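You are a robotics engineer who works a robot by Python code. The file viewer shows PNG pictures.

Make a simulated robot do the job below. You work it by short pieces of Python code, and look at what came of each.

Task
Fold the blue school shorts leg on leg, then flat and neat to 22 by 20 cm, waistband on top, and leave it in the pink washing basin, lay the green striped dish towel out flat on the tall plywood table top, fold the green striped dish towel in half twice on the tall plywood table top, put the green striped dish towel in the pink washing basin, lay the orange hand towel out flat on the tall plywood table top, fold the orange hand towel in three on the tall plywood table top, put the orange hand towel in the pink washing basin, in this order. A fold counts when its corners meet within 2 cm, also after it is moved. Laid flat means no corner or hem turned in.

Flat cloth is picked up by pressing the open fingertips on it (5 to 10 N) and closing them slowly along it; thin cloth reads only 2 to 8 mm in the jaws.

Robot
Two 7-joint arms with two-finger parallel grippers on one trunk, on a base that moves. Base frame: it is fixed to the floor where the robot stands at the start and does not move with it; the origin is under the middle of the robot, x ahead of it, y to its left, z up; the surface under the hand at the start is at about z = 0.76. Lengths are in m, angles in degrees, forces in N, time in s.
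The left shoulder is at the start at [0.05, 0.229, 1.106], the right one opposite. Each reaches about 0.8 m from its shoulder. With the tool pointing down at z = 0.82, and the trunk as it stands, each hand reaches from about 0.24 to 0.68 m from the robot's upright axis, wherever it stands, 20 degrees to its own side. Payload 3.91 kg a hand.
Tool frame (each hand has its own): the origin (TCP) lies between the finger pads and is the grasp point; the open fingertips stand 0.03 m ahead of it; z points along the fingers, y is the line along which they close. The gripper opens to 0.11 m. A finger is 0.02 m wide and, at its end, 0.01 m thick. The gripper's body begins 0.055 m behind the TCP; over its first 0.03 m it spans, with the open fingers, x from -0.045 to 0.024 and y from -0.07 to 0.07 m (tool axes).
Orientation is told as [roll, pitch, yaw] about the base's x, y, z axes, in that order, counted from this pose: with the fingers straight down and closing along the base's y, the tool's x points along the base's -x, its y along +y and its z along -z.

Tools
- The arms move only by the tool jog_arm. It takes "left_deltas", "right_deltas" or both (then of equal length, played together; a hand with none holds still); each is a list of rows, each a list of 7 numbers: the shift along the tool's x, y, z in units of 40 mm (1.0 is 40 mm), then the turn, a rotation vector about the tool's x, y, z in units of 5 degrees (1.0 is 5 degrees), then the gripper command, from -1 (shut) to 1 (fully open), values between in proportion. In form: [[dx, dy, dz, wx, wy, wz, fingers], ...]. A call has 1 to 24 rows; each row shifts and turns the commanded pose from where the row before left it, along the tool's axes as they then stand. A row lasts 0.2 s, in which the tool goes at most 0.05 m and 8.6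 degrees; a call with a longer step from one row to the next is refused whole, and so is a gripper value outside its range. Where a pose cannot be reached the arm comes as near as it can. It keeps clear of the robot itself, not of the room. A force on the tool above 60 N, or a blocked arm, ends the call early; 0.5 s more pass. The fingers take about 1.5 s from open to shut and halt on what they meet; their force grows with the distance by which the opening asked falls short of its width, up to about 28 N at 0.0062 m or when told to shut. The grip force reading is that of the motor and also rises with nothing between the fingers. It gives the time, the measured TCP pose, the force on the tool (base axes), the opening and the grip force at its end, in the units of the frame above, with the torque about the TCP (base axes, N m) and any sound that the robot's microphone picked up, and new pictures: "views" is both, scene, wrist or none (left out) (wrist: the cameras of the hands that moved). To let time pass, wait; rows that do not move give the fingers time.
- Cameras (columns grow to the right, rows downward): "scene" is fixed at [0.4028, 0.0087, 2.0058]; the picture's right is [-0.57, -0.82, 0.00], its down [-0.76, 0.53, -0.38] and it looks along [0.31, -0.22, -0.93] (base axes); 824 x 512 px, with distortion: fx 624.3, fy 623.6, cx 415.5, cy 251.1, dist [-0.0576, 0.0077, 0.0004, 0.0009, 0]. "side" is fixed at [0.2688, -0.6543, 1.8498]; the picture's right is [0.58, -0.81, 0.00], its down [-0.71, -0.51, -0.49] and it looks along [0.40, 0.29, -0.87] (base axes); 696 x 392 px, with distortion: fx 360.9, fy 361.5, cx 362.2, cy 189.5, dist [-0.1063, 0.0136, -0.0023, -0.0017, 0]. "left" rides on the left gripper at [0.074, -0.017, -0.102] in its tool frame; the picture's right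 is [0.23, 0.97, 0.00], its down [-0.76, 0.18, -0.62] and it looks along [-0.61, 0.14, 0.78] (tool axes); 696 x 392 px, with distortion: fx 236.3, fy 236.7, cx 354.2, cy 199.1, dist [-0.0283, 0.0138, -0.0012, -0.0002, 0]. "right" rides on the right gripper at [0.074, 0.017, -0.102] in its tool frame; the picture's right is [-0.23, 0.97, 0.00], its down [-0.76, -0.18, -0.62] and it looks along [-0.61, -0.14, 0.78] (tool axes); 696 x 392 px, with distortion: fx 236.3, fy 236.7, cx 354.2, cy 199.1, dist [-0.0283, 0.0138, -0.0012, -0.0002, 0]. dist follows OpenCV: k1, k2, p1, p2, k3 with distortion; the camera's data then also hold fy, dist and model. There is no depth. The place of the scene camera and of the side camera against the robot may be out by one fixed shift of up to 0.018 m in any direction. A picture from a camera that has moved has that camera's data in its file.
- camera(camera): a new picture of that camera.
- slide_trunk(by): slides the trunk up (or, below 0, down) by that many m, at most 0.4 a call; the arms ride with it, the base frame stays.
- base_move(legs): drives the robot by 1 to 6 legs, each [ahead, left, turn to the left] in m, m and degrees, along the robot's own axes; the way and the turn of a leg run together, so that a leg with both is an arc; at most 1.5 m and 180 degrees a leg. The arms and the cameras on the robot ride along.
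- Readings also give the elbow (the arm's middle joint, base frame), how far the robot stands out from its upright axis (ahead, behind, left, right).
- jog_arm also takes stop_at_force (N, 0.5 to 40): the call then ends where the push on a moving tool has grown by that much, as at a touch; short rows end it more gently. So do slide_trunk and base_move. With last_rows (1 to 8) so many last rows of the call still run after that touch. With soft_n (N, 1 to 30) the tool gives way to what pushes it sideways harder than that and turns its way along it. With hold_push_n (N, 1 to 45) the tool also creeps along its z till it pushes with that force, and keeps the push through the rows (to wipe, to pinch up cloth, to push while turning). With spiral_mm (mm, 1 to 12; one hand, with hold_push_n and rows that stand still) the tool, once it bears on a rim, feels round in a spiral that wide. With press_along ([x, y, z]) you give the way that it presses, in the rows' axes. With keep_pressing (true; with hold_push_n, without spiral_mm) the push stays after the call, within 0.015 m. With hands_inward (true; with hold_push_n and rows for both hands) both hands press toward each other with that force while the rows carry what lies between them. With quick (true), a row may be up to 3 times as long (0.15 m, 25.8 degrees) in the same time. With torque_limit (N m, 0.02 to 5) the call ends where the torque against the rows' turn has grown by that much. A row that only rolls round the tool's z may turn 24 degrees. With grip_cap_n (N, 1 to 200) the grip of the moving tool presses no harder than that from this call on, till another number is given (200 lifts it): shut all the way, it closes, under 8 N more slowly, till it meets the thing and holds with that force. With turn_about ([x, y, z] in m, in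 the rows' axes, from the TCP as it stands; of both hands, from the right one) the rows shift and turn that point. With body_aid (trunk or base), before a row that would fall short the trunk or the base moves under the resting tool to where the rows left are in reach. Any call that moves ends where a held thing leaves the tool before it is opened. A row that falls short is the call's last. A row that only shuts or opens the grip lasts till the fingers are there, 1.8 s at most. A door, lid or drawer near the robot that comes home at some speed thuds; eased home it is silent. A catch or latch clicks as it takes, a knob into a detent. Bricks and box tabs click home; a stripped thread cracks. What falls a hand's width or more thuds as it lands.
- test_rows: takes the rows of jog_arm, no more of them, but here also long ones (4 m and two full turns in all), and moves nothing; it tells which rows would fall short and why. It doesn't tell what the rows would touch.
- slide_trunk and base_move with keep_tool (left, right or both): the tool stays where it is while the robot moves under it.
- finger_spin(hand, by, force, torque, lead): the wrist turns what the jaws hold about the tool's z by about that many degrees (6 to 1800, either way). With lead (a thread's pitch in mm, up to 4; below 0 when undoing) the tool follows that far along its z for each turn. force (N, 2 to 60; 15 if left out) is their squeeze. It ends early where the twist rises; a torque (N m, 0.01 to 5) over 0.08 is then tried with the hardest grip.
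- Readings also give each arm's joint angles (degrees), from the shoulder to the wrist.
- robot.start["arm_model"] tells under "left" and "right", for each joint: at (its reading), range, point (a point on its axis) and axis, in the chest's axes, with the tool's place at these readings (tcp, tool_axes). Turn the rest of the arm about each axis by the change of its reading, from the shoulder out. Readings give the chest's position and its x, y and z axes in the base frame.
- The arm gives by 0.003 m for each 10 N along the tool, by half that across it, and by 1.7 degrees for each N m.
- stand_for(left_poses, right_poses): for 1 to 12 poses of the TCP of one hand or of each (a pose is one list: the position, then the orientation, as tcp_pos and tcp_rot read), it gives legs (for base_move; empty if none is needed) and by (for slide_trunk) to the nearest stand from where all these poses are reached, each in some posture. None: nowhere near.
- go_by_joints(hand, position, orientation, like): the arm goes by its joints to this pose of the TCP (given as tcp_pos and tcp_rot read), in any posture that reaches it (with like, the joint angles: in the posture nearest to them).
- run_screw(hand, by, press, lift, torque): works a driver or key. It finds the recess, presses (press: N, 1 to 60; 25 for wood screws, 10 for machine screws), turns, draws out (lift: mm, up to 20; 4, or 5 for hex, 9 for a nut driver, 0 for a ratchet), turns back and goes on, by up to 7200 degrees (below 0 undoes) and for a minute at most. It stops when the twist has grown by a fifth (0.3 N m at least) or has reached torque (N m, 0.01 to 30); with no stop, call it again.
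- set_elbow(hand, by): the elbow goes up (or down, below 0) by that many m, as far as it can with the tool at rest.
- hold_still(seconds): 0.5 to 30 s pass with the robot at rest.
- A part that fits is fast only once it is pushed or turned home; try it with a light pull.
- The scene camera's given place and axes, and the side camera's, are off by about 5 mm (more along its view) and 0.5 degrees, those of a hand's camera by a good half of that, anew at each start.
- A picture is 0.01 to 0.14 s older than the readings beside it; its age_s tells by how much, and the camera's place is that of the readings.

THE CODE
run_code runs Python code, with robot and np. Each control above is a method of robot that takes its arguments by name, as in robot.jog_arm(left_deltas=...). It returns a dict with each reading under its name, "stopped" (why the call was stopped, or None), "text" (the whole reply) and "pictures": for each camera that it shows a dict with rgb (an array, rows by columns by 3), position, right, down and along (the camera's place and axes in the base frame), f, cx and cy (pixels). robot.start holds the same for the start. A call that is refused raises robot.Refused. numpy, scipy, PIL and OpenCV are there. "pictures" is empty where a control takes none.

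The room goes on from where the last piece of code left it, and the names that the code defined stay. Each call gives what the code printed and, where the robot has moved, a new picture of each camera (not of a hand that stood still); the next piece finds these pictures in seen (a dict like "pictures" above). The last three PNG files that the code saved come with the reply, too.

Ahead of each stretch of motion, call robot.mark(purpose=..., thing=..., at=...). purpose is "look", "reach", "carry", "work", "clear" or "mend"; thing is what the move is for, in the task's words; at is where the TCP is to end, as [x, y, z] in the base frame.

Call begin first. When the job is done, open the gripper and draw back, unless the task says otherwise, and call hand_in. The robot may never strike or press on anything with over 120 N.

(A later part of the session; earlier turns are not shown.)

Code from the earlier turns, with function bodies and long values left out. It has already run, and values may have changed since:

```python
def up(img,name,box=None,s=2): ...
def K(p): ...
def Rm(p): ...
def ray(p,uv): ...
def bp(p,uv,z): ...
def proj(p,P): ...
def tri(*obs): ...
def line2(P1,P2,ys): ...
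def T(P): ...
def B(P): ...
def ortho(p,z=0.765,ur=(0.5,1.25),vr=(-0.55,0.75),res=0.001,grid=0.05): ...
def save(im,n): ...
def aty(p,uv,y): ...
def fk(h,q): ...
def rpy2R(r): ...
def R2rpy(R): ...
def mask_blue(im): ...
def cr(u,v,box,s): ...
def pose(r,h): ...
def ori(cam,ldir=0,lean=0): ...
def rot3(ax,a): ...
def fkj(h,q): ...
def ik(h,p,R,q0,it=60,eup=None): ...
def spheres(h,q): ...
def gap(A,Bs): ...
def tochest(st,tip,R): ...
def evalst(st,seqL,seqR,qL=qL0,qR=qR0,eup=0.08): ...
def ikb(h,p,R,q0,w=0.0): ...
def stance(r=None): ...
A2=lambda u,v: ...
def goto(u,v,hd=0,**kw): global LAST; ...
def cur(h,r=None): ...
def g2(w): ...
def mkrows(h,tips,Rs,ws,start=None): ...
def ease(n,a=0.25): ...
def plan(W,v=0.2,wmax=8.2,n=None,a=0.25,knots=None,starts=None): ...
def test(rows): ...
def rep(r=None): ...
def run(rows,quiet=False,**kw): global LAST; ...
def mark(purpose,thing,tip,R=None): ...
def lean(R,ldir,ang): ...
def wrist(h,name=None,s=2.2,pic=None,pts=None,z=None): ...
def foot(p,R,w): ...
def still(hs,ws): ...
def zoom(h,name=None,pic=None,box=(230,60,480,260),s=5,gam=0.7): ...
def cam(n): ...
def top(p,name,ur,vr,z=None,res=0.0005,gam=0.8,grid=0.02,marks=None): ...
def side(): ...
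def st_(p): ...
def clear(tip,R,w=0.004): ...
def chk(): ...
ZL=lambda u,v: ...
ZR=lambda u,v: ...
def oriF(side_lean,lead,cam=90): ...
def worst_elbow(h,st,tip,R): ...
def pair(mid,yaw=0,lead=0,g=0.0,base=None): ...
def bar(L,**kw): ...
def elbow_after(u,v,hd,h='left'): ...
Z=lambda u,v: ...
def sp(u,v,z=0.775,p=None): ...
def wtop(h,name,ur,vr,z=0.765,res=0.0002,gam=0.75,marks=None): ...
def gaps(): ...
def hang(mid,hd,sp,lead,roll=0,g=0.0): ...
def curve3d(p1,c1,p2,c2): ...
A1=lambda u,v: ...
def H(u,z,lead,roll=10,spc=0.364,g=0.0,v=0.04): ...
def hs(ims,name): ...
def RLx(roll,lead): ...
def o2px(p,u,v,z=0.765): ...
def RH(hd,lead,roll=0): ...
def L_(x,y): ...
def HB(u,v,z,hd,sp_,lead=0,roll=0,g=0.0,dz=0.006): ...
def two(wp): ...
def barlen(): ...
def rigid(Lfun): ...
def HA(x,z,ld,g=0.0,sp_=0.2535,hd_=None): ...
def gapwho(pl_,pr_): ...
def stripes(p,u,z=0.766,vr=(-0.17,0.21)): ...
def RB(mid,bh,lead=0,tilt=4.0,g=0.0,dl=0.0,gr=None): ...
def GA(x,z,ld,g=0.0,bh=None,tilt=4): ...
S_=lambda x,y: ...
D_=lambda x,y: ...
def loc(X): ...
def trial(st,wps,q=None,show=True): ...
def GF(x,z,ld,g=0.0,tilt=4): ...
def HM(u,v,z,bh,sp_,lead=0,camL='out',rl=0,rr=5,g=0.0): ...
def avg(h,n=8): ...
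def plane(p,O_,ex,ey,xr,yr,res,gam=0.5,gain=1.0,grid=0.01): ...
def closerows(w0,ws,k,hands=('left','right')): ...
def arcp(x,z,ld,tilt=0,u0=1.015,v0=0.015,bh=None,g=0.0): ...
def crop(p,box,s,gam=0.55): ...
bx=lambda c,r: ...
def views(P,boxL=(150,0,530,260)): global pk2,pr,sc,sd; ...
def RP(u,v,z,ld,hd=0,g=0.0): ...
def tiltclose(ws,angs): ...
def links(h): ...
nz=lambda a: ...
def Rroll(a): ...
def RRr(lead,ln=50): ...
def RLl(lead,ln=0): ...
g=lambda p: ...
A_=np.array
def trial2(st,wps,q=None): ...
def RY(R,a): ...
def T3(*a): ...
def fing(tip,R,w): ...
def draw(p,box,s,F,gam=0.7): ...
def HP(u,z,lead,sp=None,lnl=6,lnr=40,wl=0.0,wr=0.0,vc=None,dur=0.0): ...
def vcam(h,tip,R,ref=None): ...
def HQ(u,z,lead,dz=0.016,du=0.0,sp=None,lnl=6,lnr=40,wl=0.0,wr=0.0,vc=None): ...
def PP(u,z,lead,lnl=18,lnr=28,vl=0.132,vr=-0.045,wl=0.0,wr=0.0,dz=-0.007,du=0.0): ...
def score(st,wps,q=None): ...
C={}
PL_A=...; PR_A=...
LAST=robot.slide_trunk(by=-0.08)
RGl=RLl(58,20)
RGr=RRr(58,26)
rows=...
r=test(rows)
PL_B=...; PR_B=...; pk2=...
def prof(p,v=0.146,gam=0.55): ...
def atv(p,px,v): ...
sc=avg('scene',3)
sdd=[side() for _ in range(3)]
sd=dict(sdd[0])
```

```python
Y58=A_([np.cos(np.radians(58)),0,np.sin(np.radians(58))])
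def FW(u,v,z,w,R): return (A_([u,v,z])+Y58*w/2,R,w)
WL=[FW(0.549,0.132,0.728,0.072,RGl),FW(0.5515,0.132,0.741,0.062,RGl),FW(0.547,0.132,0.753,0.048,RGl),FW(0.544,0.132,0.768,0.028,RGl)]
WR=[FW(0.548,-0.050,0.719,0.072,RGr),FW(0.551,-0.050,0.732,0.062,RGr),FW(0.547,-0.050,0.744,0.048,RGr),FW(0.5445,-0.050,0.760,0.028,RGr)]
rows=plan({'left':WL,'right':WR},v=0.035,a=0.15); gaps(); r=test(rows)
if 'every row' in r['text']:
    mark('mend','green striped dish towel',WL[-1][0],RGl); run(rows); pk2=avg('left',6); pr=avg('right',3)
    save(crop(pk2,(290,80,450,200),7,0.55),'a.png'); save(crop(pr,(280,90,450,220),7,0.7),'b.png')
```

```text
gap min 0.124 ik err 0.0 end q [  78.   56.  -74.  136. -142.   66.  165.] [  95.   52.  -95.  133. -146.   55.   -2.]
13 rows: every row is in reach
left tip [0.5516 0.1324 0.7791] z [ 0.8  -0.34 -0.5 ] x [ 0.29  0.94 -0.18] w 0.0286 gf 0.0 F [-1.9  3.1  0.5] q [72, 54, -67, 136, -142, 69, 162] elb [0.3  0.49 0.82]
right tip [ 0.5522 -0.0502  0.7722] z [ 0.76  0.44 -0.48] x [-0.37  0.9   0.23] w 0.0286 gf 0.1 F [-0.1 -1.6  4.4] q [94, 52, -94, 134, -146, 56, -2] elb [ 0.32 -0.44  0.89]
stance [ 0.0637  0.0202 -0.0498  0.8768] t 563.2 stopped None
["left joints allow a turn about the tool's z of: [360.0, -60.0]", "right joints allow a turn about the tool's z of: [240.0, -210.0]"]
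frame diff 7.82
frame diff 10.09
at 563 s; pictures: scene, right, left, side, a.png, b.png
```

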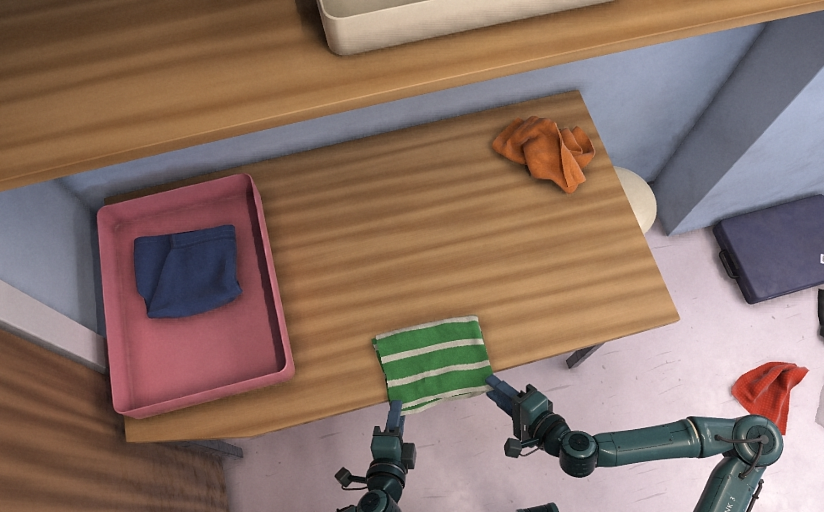

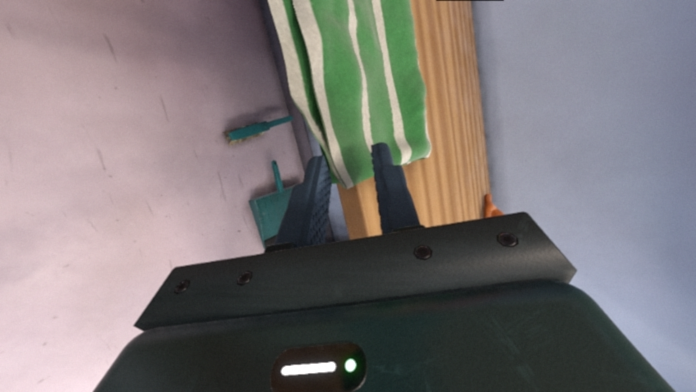

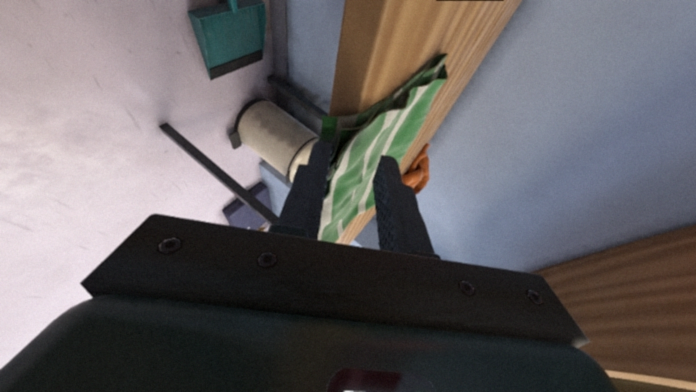

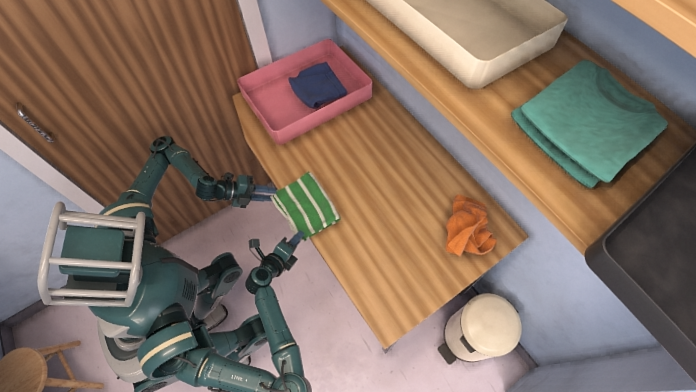

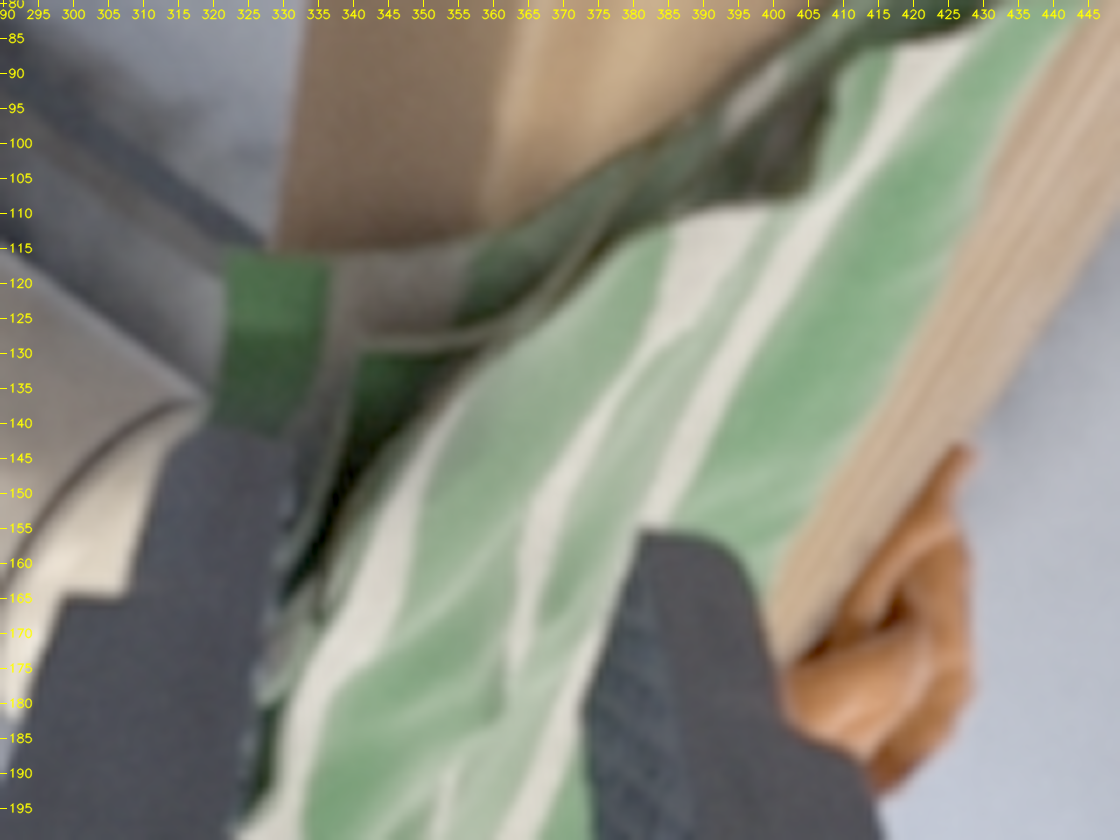

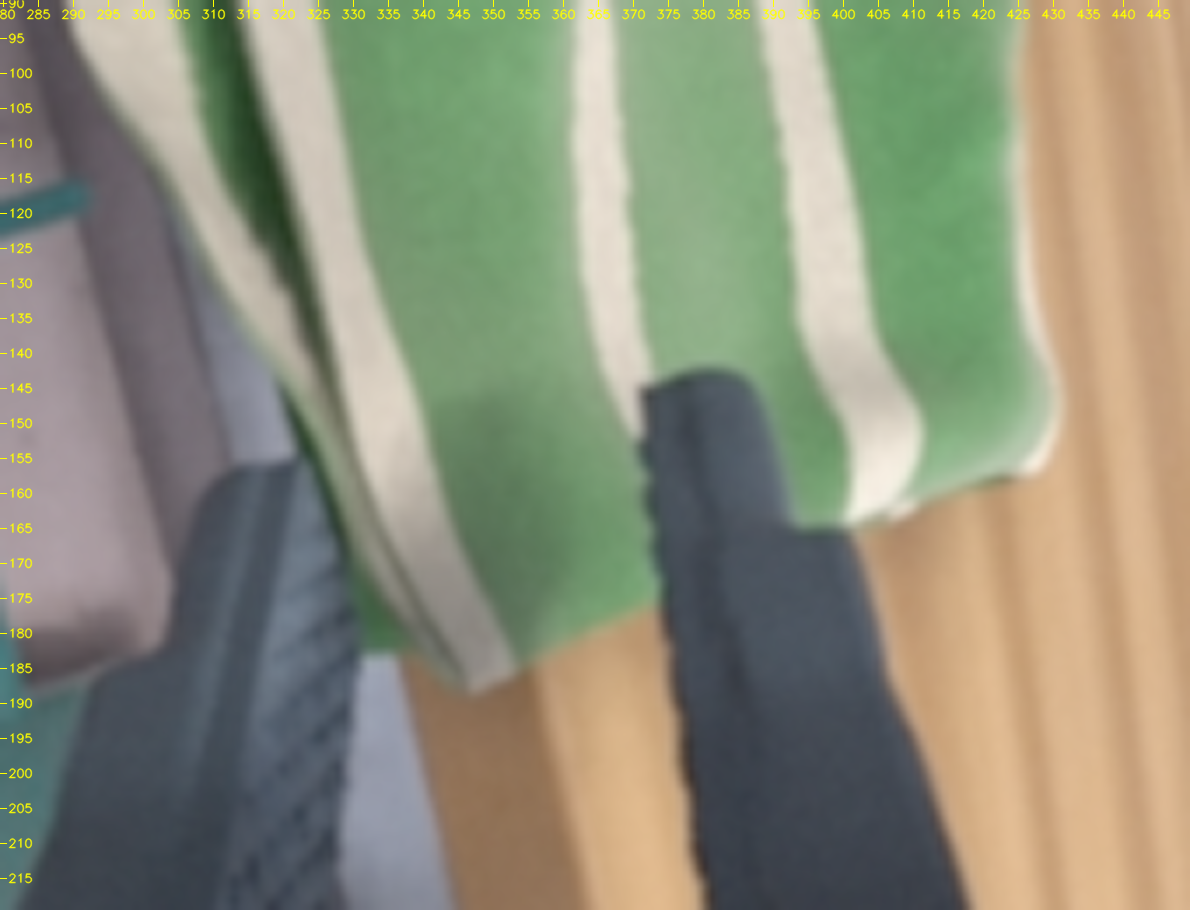

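```python
WL=[FW(0.548,0.132,0.773,0.014,RGl),FW(0.551,0.132,0.777,0.0,RGl)]; WR=[FW(0.549,-0.049,0.765,0.014,RGr),FW(0.552,-0.048,0.769,0.0,RGr)]
rows=plan({'left':WL,'right':WR},n=6,a=0.1); run(rows,quiet=True); run(still(['left','right'],[0.0,0.0]))
pk2=avg('left',4); pr=avg('right',2)
hs([crop(pk2,(310,90,430,200),6,0.55),crop(pr,(290,100,410,210),6,0.7)],'a.png')
```

```text
left tip [0.5514 0.1321 0.7773] z [ 0.8  -0.34 -0.5 ] x [ 0.29  0.94 -0.19] w 0.0024 gf 27.3 F [-1.9  2.5  0.4] q [70, 55, -67, 136, -144, 68, 162] elb [0.3  0.49 0.82]
right tip [ 0.5515 -0.0476  0.7689] z [ 0.76  0.44 -0.48] x [-0.38  0.9   0.23] w 0.0024 gf 28.1 F [-0.1 -1.6  5.1] q [93, 51, -95, 133, -148, 55, -2] elb [ 0.32 -0.44  0.89]
stance [ 0.0637  0.0203 -0.0498  0.8822] t 570.6 stopped None
["left joints allow a turn about the tool's z of: [360.0, -60.0]", "right joints allow a turn about the tool's z of: [240.0, -210.0]"]
frame diff 11.52
frame diff 1.62
at 571 s; pictures: scene, right, left, side, a.png
```

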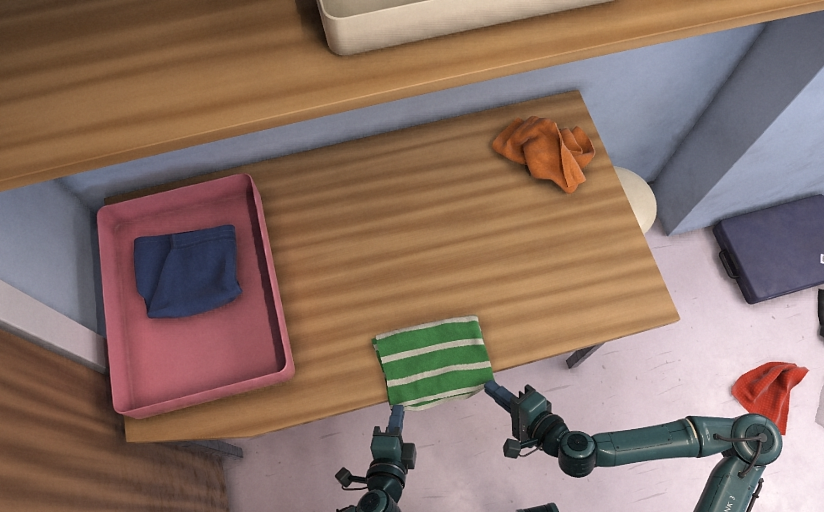

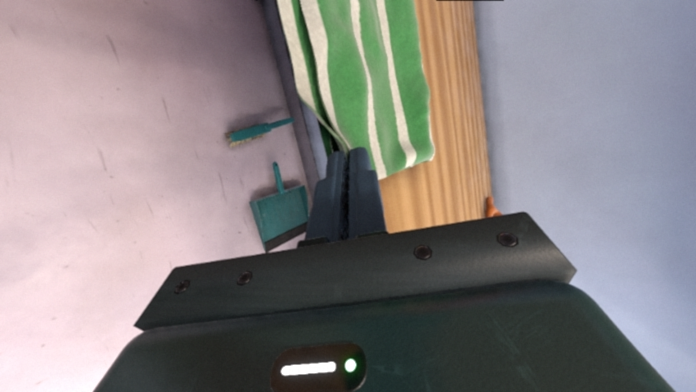

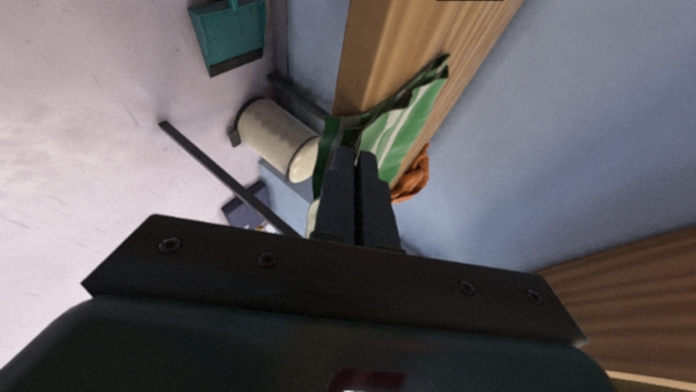

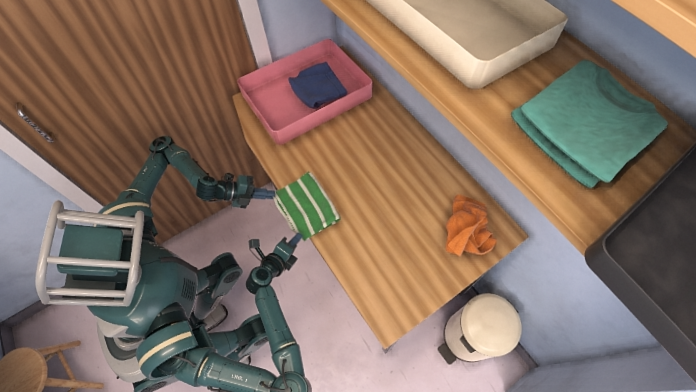

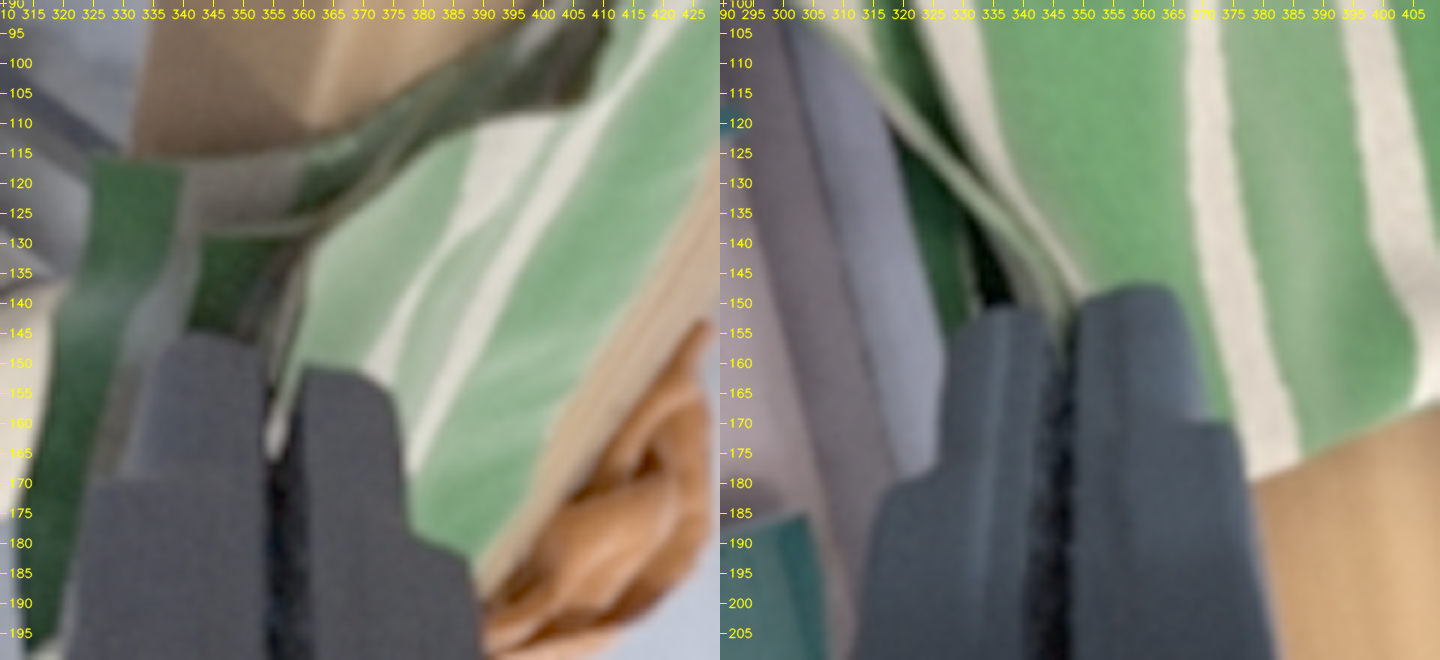

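```python
def HU(u,z,lead,lnl=20,lnr=26,w=0.0,dz=-0.006): return (A_([u,0.132,z]),RLl(lead,lnl),w),(A_([u,-0.049,z+dz]),RRr(lead,lnr),w)
rows=plan(two([HU(0.565,0.815,50),HU(0.612,0.872,36)]),v=0.12); gaps(); r=test(rows)
if 'every row' in r['text']:
    mark('mend','green striped dish towel',[0.85,0.132,0.78],RLl(10,15)); run(rows,quiet=True); print(LAST['left_width'],LAST['right_width'])
    goto(0.21,0.02,0)
    rows=plan(two([HU(0.80,0.835,22,16,24),HU(0.848,0.786,10,14,22)]),v=0.1); gaps(); chk(); r=test(rows)
    if 'every row' in r['text']:
        run(rows); pk2=avg('left',4); pr=avg('right',2); sc=avg('scene',2)
        top(sc,'a.png',(0.52,0.92),(-0.12,0.22),res=0.0004)
```

```text
gap min 0.123 ik err 0.0 end q [  89.   40.  -59.  103. -104.   84.  144.] [106.  41. -84. 102. -93.  64. -33.]
6 rows: every row is in reach
0.002 0.0024
base [ 0.146 -0.   ] 0.0 -> [ 0.2097  0.0199 -0.0498  0.8822] None
gap min 0.096 ik err 0.0 end q [ 92.  17. -66.  52. -98.  94. 123.] [ 99.  17. -87.  51. -74.  79. -58.]
left body over table 0.089 to basin 0.067 top 1.096
right body over table 0.069 to basin 0.328 top 1.083
7 rows: every row is in reach
left tip [0.8487 0.1321 0.7861] z [ 0.17 -0.24 -0.96] x [ 0.04  0.97 -0.24] w 0.002 gf 28.6 F [-1.1  1.2 -0.6] q [92, 17, -67, 52, -97, 94, 123] elb [0.56 0.32 0.9 ]
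right tip [ 0.8484 -0.0484  0.7803] z [ 0.16  0.37 -0.91] x [-0.07  0.93  0.37] w 0.0024 gf 28.5 F [0.4 0.3 0.7] q [99, 17, -88, 51, -74, 79, -58] elb [ 0.56 -0.28  0.93]
stance [ 0.2102  0.0199 -0.0498  0.8822] t 576.1 stopped None
["left joints allow a turn about the tool's z of: [290.0, -50.0]", "right joints allow a turn about the tool's z of: [250.0, -110.0]"]
frame diff 8.33
frame diff 10.4
frame diff 1.63
at 576 s; pictures: scene, right, left, side, a.png
```

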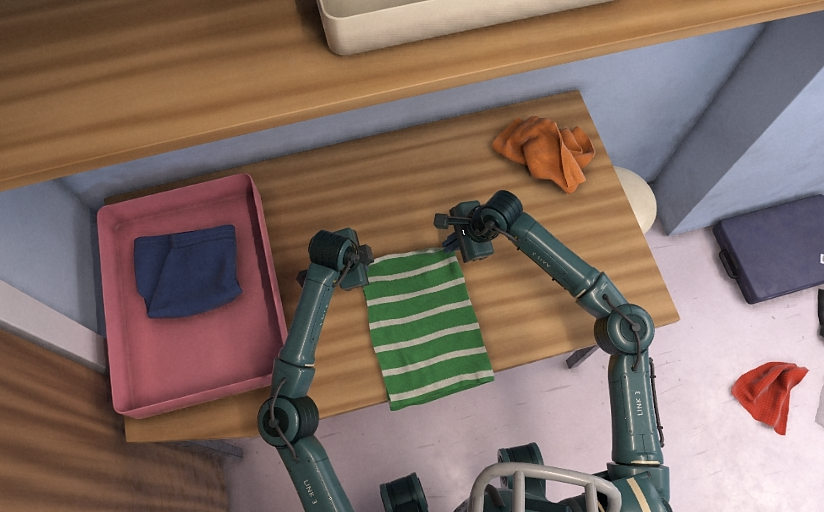

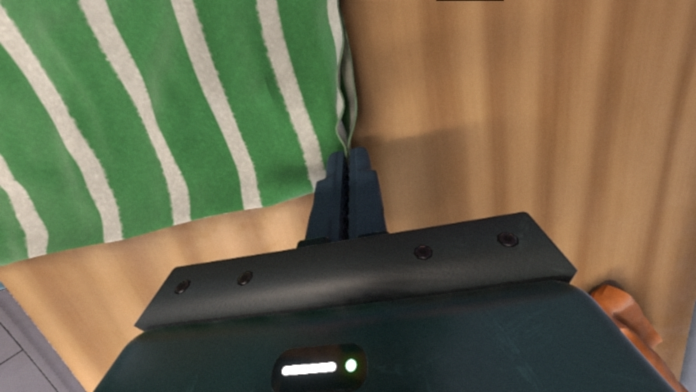

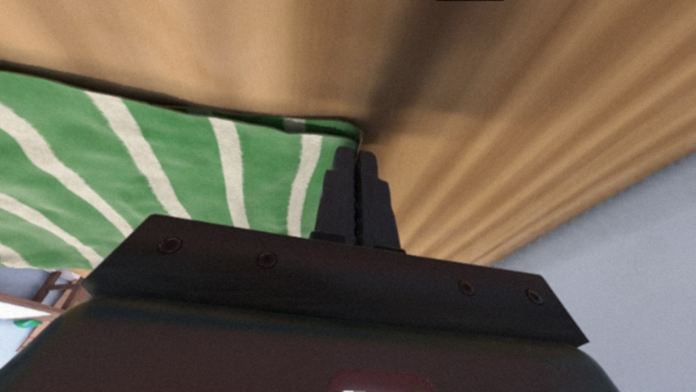

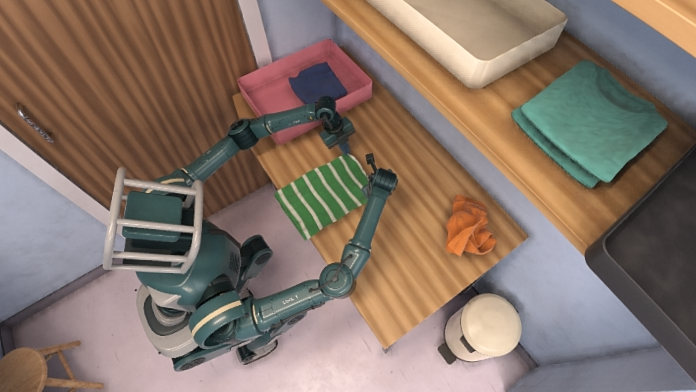

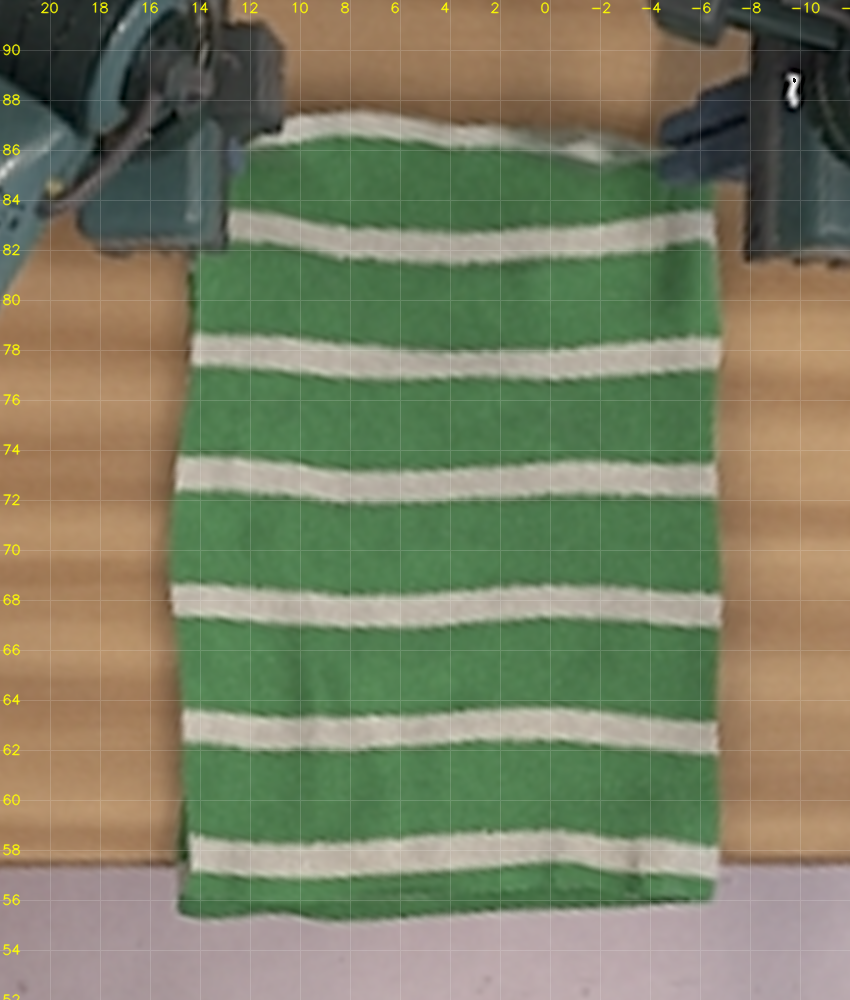

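```python
rows=plan(two([HU(0.851,0.781,9,14,22,0.014),HU(0.870,0.781,8,14,22,0.026),HU(0.890,0.790,12,14,22,0.04),HU(0.885,0.825,22,14,22,0.05),HU(0.80,0.85,30,16,22,0.06)]),v=0.09,a=0.1,knots=[0,0.16,0.36,0.55,0.72,1],n=15); gaps(); r=test(rows)
if 'every row' in r['text']:
    mark('clear','green striped dish towel',[0.80,0.132,0.85],RLl(30,16)); run(rows); PL_A=pk2=avg('left',6); PR_A=pr=avg('right',2)
    a=top(pk2,None,(0.80,0.90),(0.07,0.19),res=0.0002,grid=0.01,gam=0.6,z=0.766); b=top(pr,None,(0.80,0.90),(-0.10,0.02),res=0.0002,grid=0.01,gam=0.8,z=0.759); hs([a,b],'a.png')
```

```text
gap min 0.095 ik err 0.0 end q [  91.   33.  -64.   89. -103.   86.  139.] [107.  34. -89.  88. -87.  66. -39.]
15 rows: every row is in reach
left tip [0.7994 0.1322 0.8503] z [ 0.48 -0.27 -0.83] x [ 0.14  0.96 -0.24] w 0.0602 gf 0.0 F [-1.4  1.6 -0.2] q [92, 34, -65, 89, -103, 86, 139] elb [0.53 0.41 0.9 ]
right tip [ 0.7999 -0.0493  0.8443] z [ 0.47  0.37 -0.8 ] x [-0.18  0.93  0.32] w 0.0588 gf 0.0 F [ 0.3 -0.2  2.4] q [107, 34, -90, 88, -88, 66, -38] elb [ 0.52 -0.36  0.96]
stance [ 0.2101  0.0198 -0.0498  0.8822] t 579.4 stopped None
["left joints allow a turn about the tool's z of: [310.0, -30.0]", "right joints allow a turn about the tool's z of: [210.0, -130.0]"]
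frame diff 2.38
frame diff 1.32
at 579 s; pictures: scene, right, left, side, a.png
```

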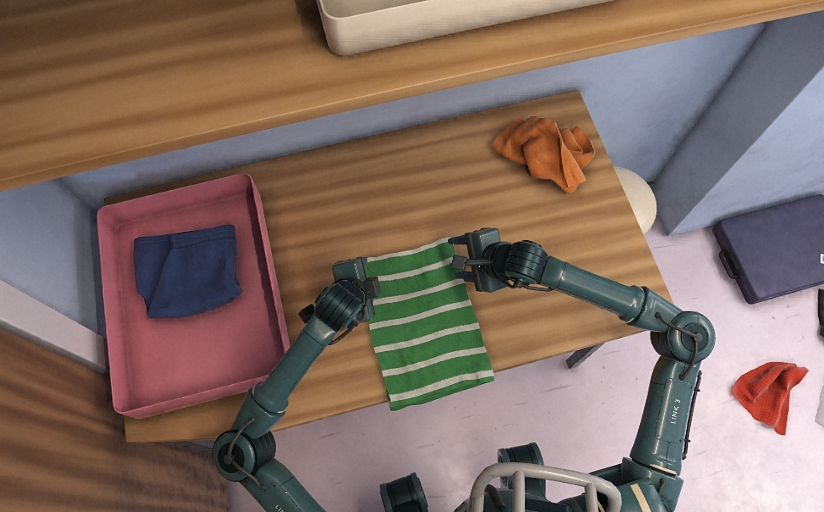

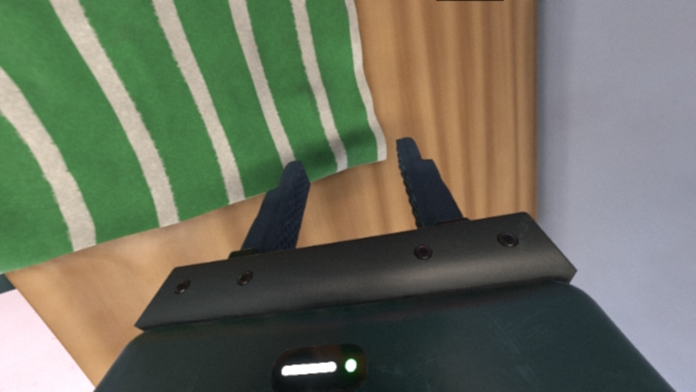

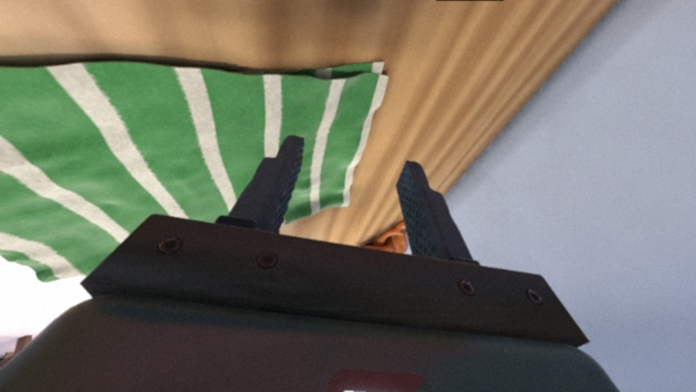

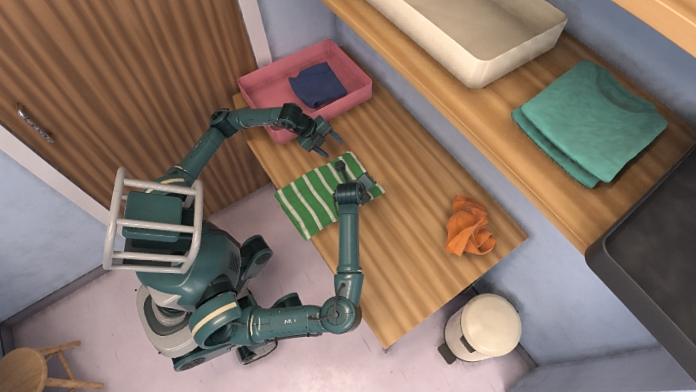

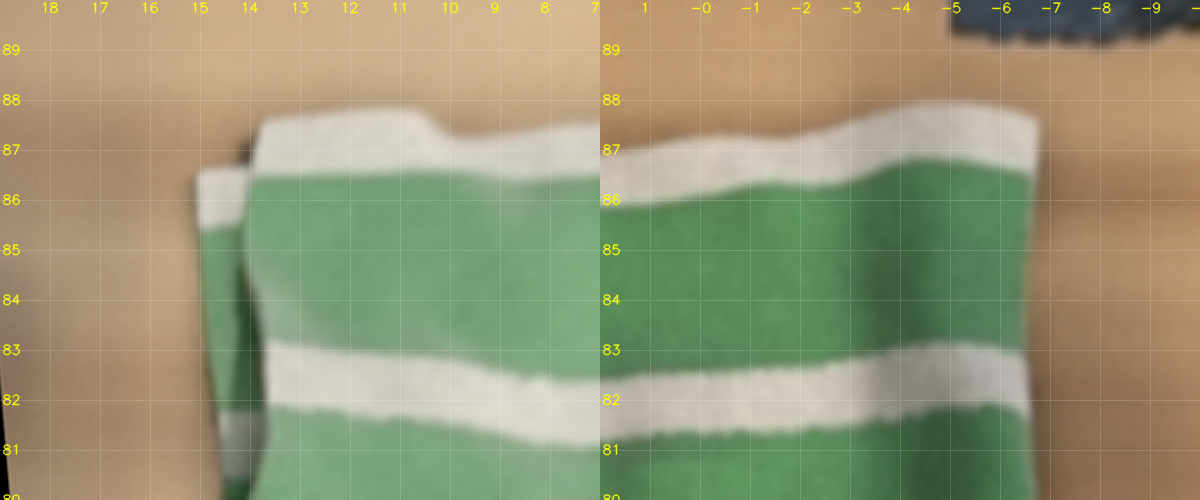

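```python
mark('reach','green striped dish towel',[0.57,0.133,0.767],RGl)
goto(0.065,0.02,0)
rows=plan({'left':[(A_([0.565,0.136,0.825]),RLl(46,19),0.066),(A_([0.545,0.137,0.762]),RGl,0.07)],'right':[(A_([0.565,-0.049,0.819]),RRr(46,25),0.066),(A_([0.549,-0.048,0.755]),RGr,0.07)]},v=0.13); gaps(); r=test(rows)
if 'every row' in r['text']:
    run(rows); PL_B=pk2=avg('left',8); PR_B=pr=avg('right',4); SC_B=sc=avg('scene',4)
    save(crop(pk2,(310,80,440,190),9,0.55),'a.png'); save(crop(pr,(300,100,430,210),9,0.7),'b.png')
    top(sc,'c.png',(0.53,0.90),(-0.10,0.18),res=0.0003)
```

```text
base [-0.145  0.   ] 0.0 -> [0.0678 0.02   0.0481 0.8823] None
gap min 0.103 ik err 0.0 end q [  68.   57.  -69.  138. -147.   67.  164.] [  89.   52.  -94.  135. -151.   57.   -1.]
8 rows: every row is in reach
left tip [0.544  0.1364 0.7624] z [ 0.8  -0.34 -0.5 ] x [ 0.29  0.94 -0.18] w 0.0694 gf 0.0 F [-1.7  2.5  0.7] q [68, 57, -69, 138, -147, 67, 164] elb [0.29 0.5  0.82]
right tip [ 0.5482 -0.0477  0.7549] z [ 0.76  0.44 -0.48] x [-0.37  0.9   0.23] w 0.0711 gf 0.1 F [-0.3 -1.2  4.7] q [91, 52, -96, 135, -152, 56, 0] elb [ 0.33 -0.44  0.88]
stance [0.0673 0.02   0.0481 0.8823] t 583.3 stopped None
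["left joints allow a turn about the tool's z of: [360.0, -60.0]", "right joints allow a turn about the tool's z of: [240.0, -210.0]"]
frame diff 2.45
frame diff 1.48
frame diff 1.63
at 583 s; pictures: scene, right, left, side, a.png, b.png, c.png
```

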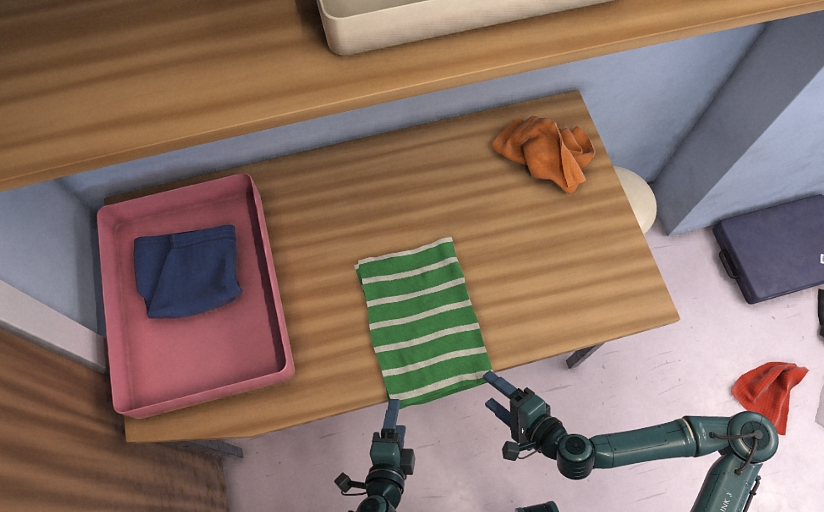

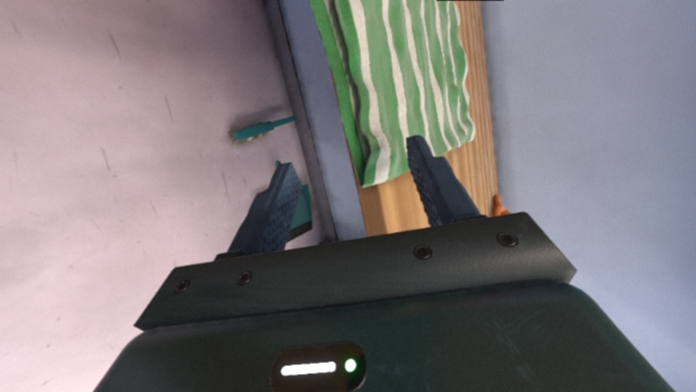

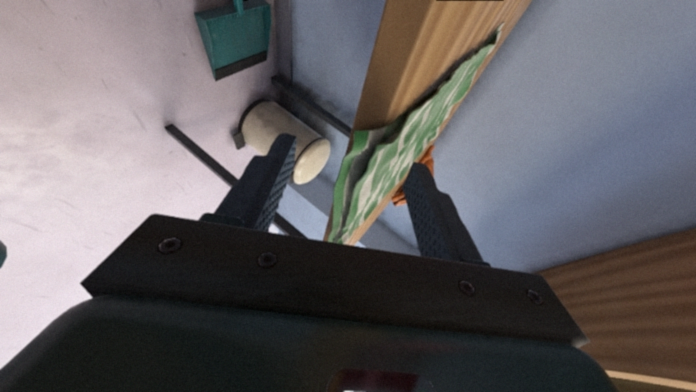

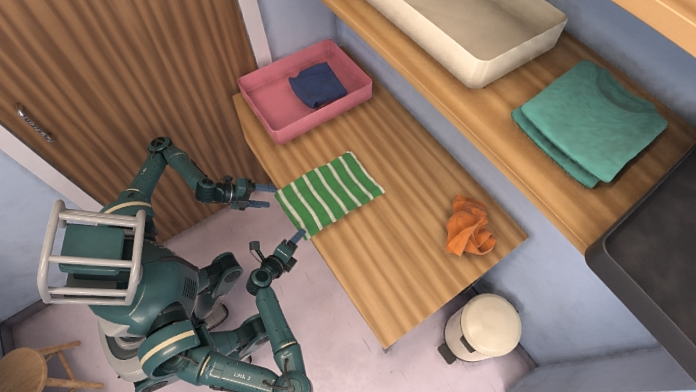

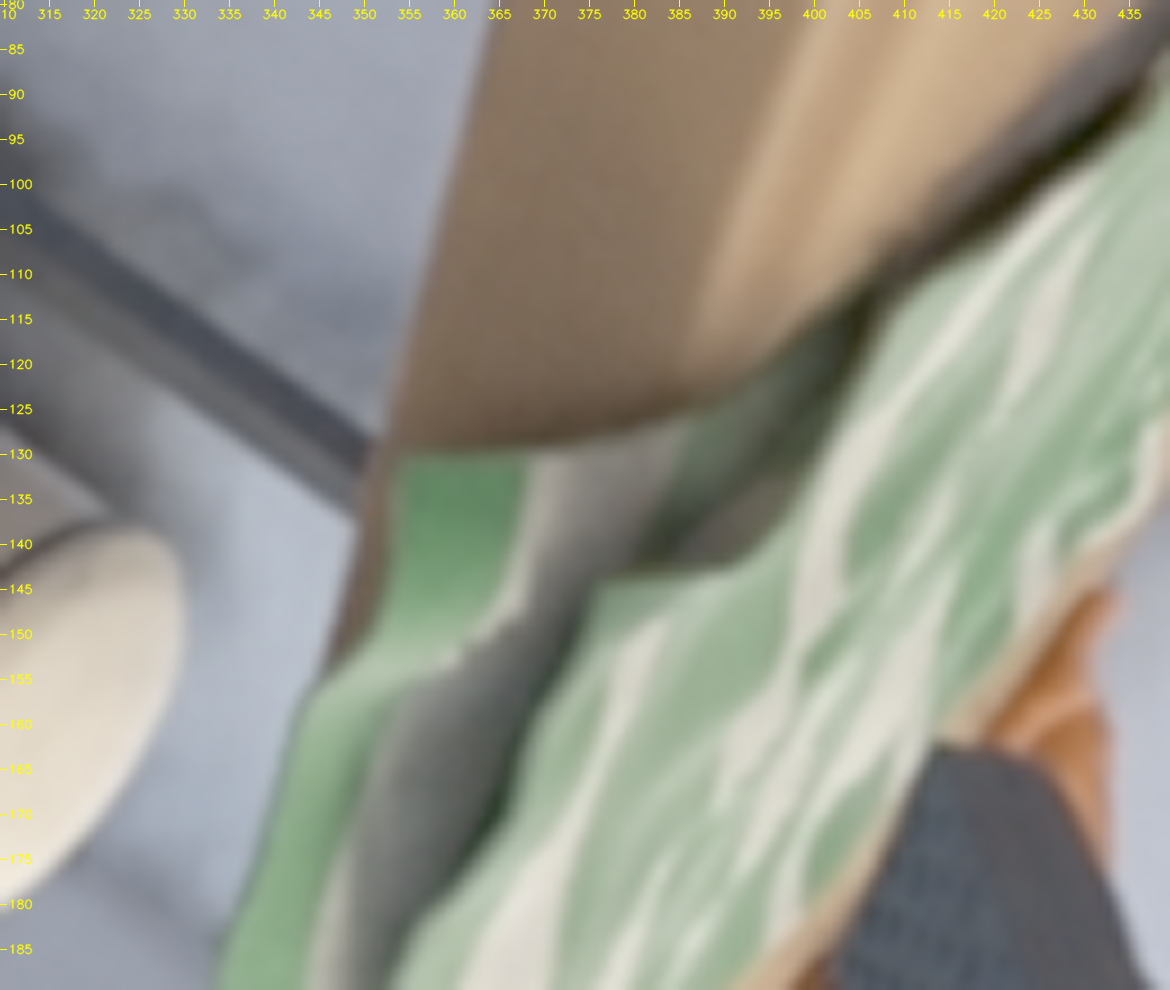

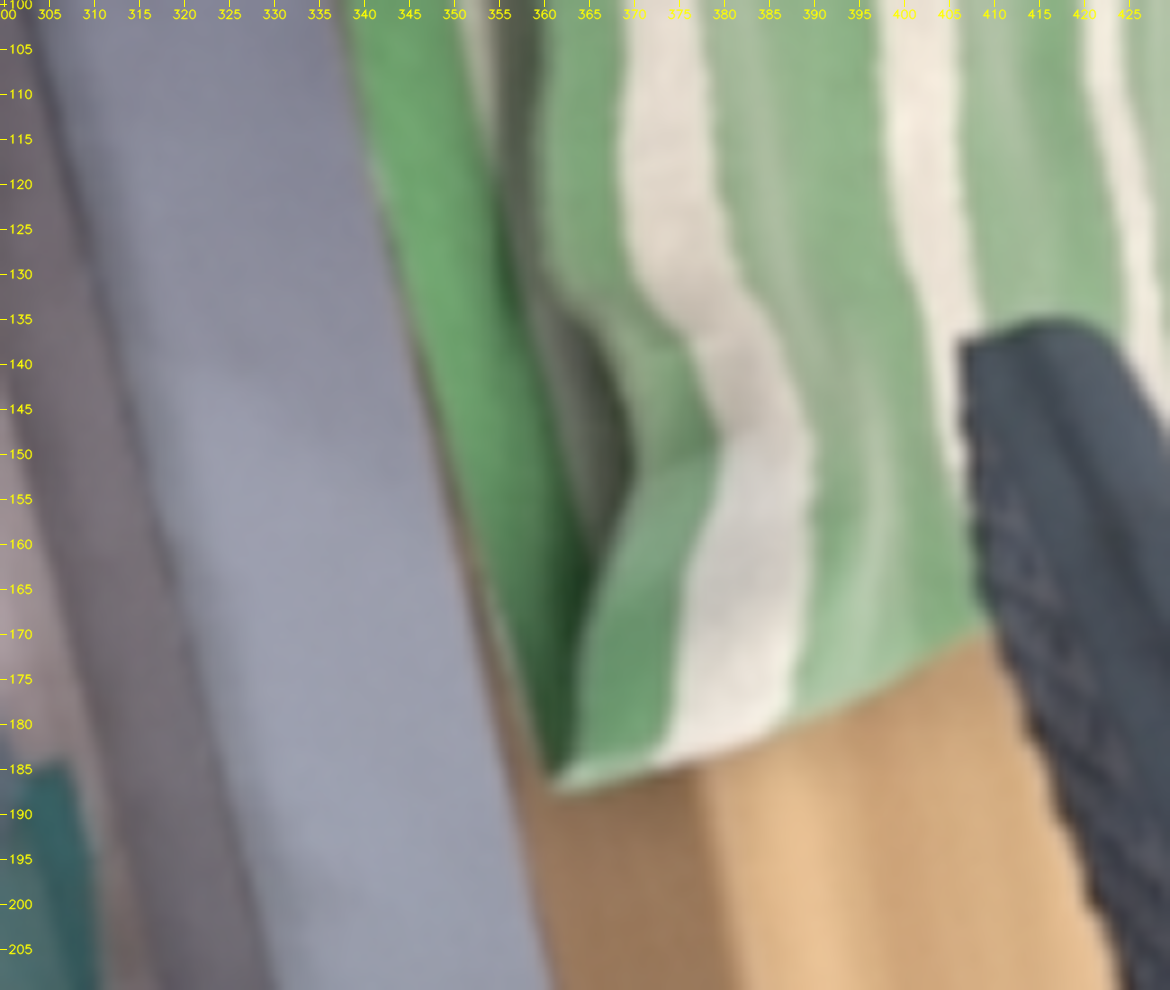

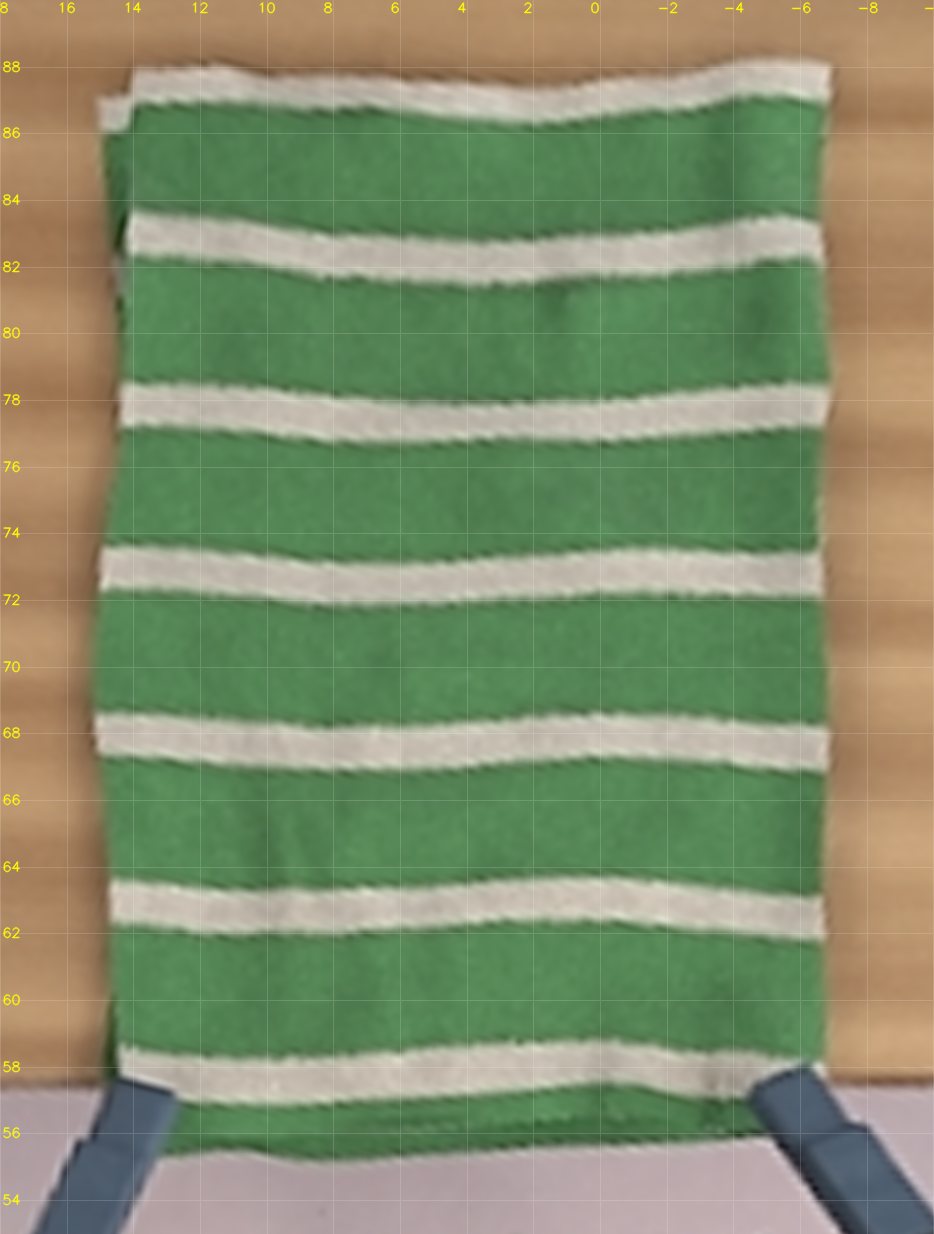

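```python
print('L1',atv(PL_B,(353.5,130),0.147),'L0',atv(PL_B,(376,144),0.143),'edge',atv(PL_B,(386,123),0.15))
print('apex',atv(PR_B,(361,187.5),-0.066),'L1 r',atv(PR_B,(353,160),-0.05),'L0 r',atv(PR_B,(366,160),-0.05),'edge',atv(PR_B,(378,195),-0.075))
WL=[FW(0.565,0.133,0.730,0.066,RGl),FW(0.5685,0.133,0.742,0.056,RGl),FW(0.567,0.133,0.754,0.042,RGl),FW(0.568,0.133,0.767,0.018,RGl)]
WR=[FW(0.568,-0.049,0.724,0.066,RGr),FW(0.571,-0.049,0.736,0.056,RGr),FW(0.5705,-0.049,0.747,0.042,RGr),FW(0.5715,-0.049,0.760,0.018,RGr)]
rows=plan({'left':WL,'right':WR},v=0.035,a=0.15); gaps(); r=test(rows)
```

```text
L1 [0.5562 0.147  0.7507] L0 [0.5616 0.143  0.7664] edge [0.5755 0.15   0.7628]
apex [ 0.5565 -0.066   0.751 ] L1 r [ 0.6173 -0.05    0.7001] L0 r [ 0.5851 -0.05    0.739 ] edge [ 0.5685 -0.075   0.7554]
gap min 0.124 ik err 0.0 end q [  70.   54.  -68.  132. -144.   66.  161.] [  93.   50.  -96.  129. -147.   52.   -4.]
13 rows: every row is in reach
at 583 s; pictures: scene, side
```

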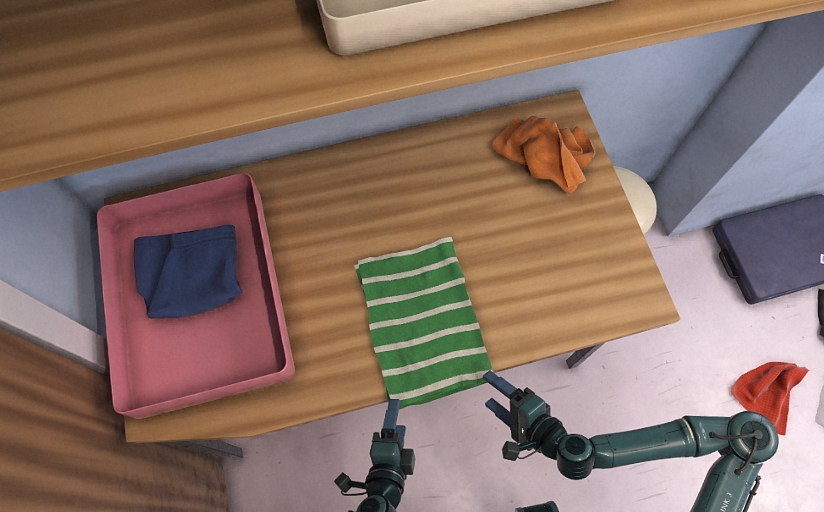

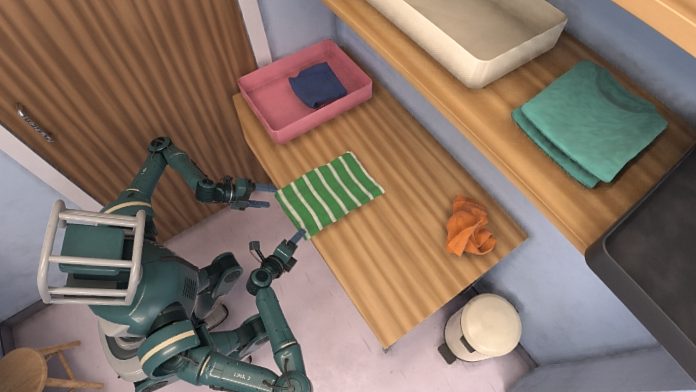

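```python
WR=[FW(0.568,-0.053,0.724,0.066,RGr),FW(0.571,-0.053,0.736,0.056,RGr),FW(0.571,-0.053,0.747,0.042,RGr),FW(0.5715,-0.053,0.760,0.018,RGr)]
rows=plan({'left':WL,'right':WR},v=0.035,a=0.15)
run(rows,stop_at_force=7); pk2=avg('left',6); pr=avg('right',3)
hs([crop(pk2,(310,90,430,200),6,0.55),crop(pr,(290,100,410,210),6,0.7)],'a.png')
```

```text
left tip [0.573  0.1336 0.7743] z [ 0.8  -0.34 -0.49] x [ 0.29  0.94 -0.18] w 0.0184 gf 0.0 F [-1.6  2.5  0.8] q [67, 53, -65, 132, -144, 67, 159] elb [0.3  0.49 0.81]
right tip [ 0.5772 -0.0534  0.7677] z [ 0.76  0.44 -0.47] x [-0.37  0.9   0.23] w 0.0184 gf 0.0 F [-0.1 -1.6  4.3] q [92, 51, -95, 129, -147, 52, -5] elb [ 0.33 -0.44  0.89]
stance [0.0673 0.0201 0.0535 0.8829] t 586.5 stopped None
["left joints allow a turn about the tool's z of: [360.0, -60.0]", "right joints allow a turn about the tool's z of: [240.0, -210.0]"]
frame diff 4.83
frame diff 7.09
at 587 s; pictures: scene, right, left, side, a.png
```

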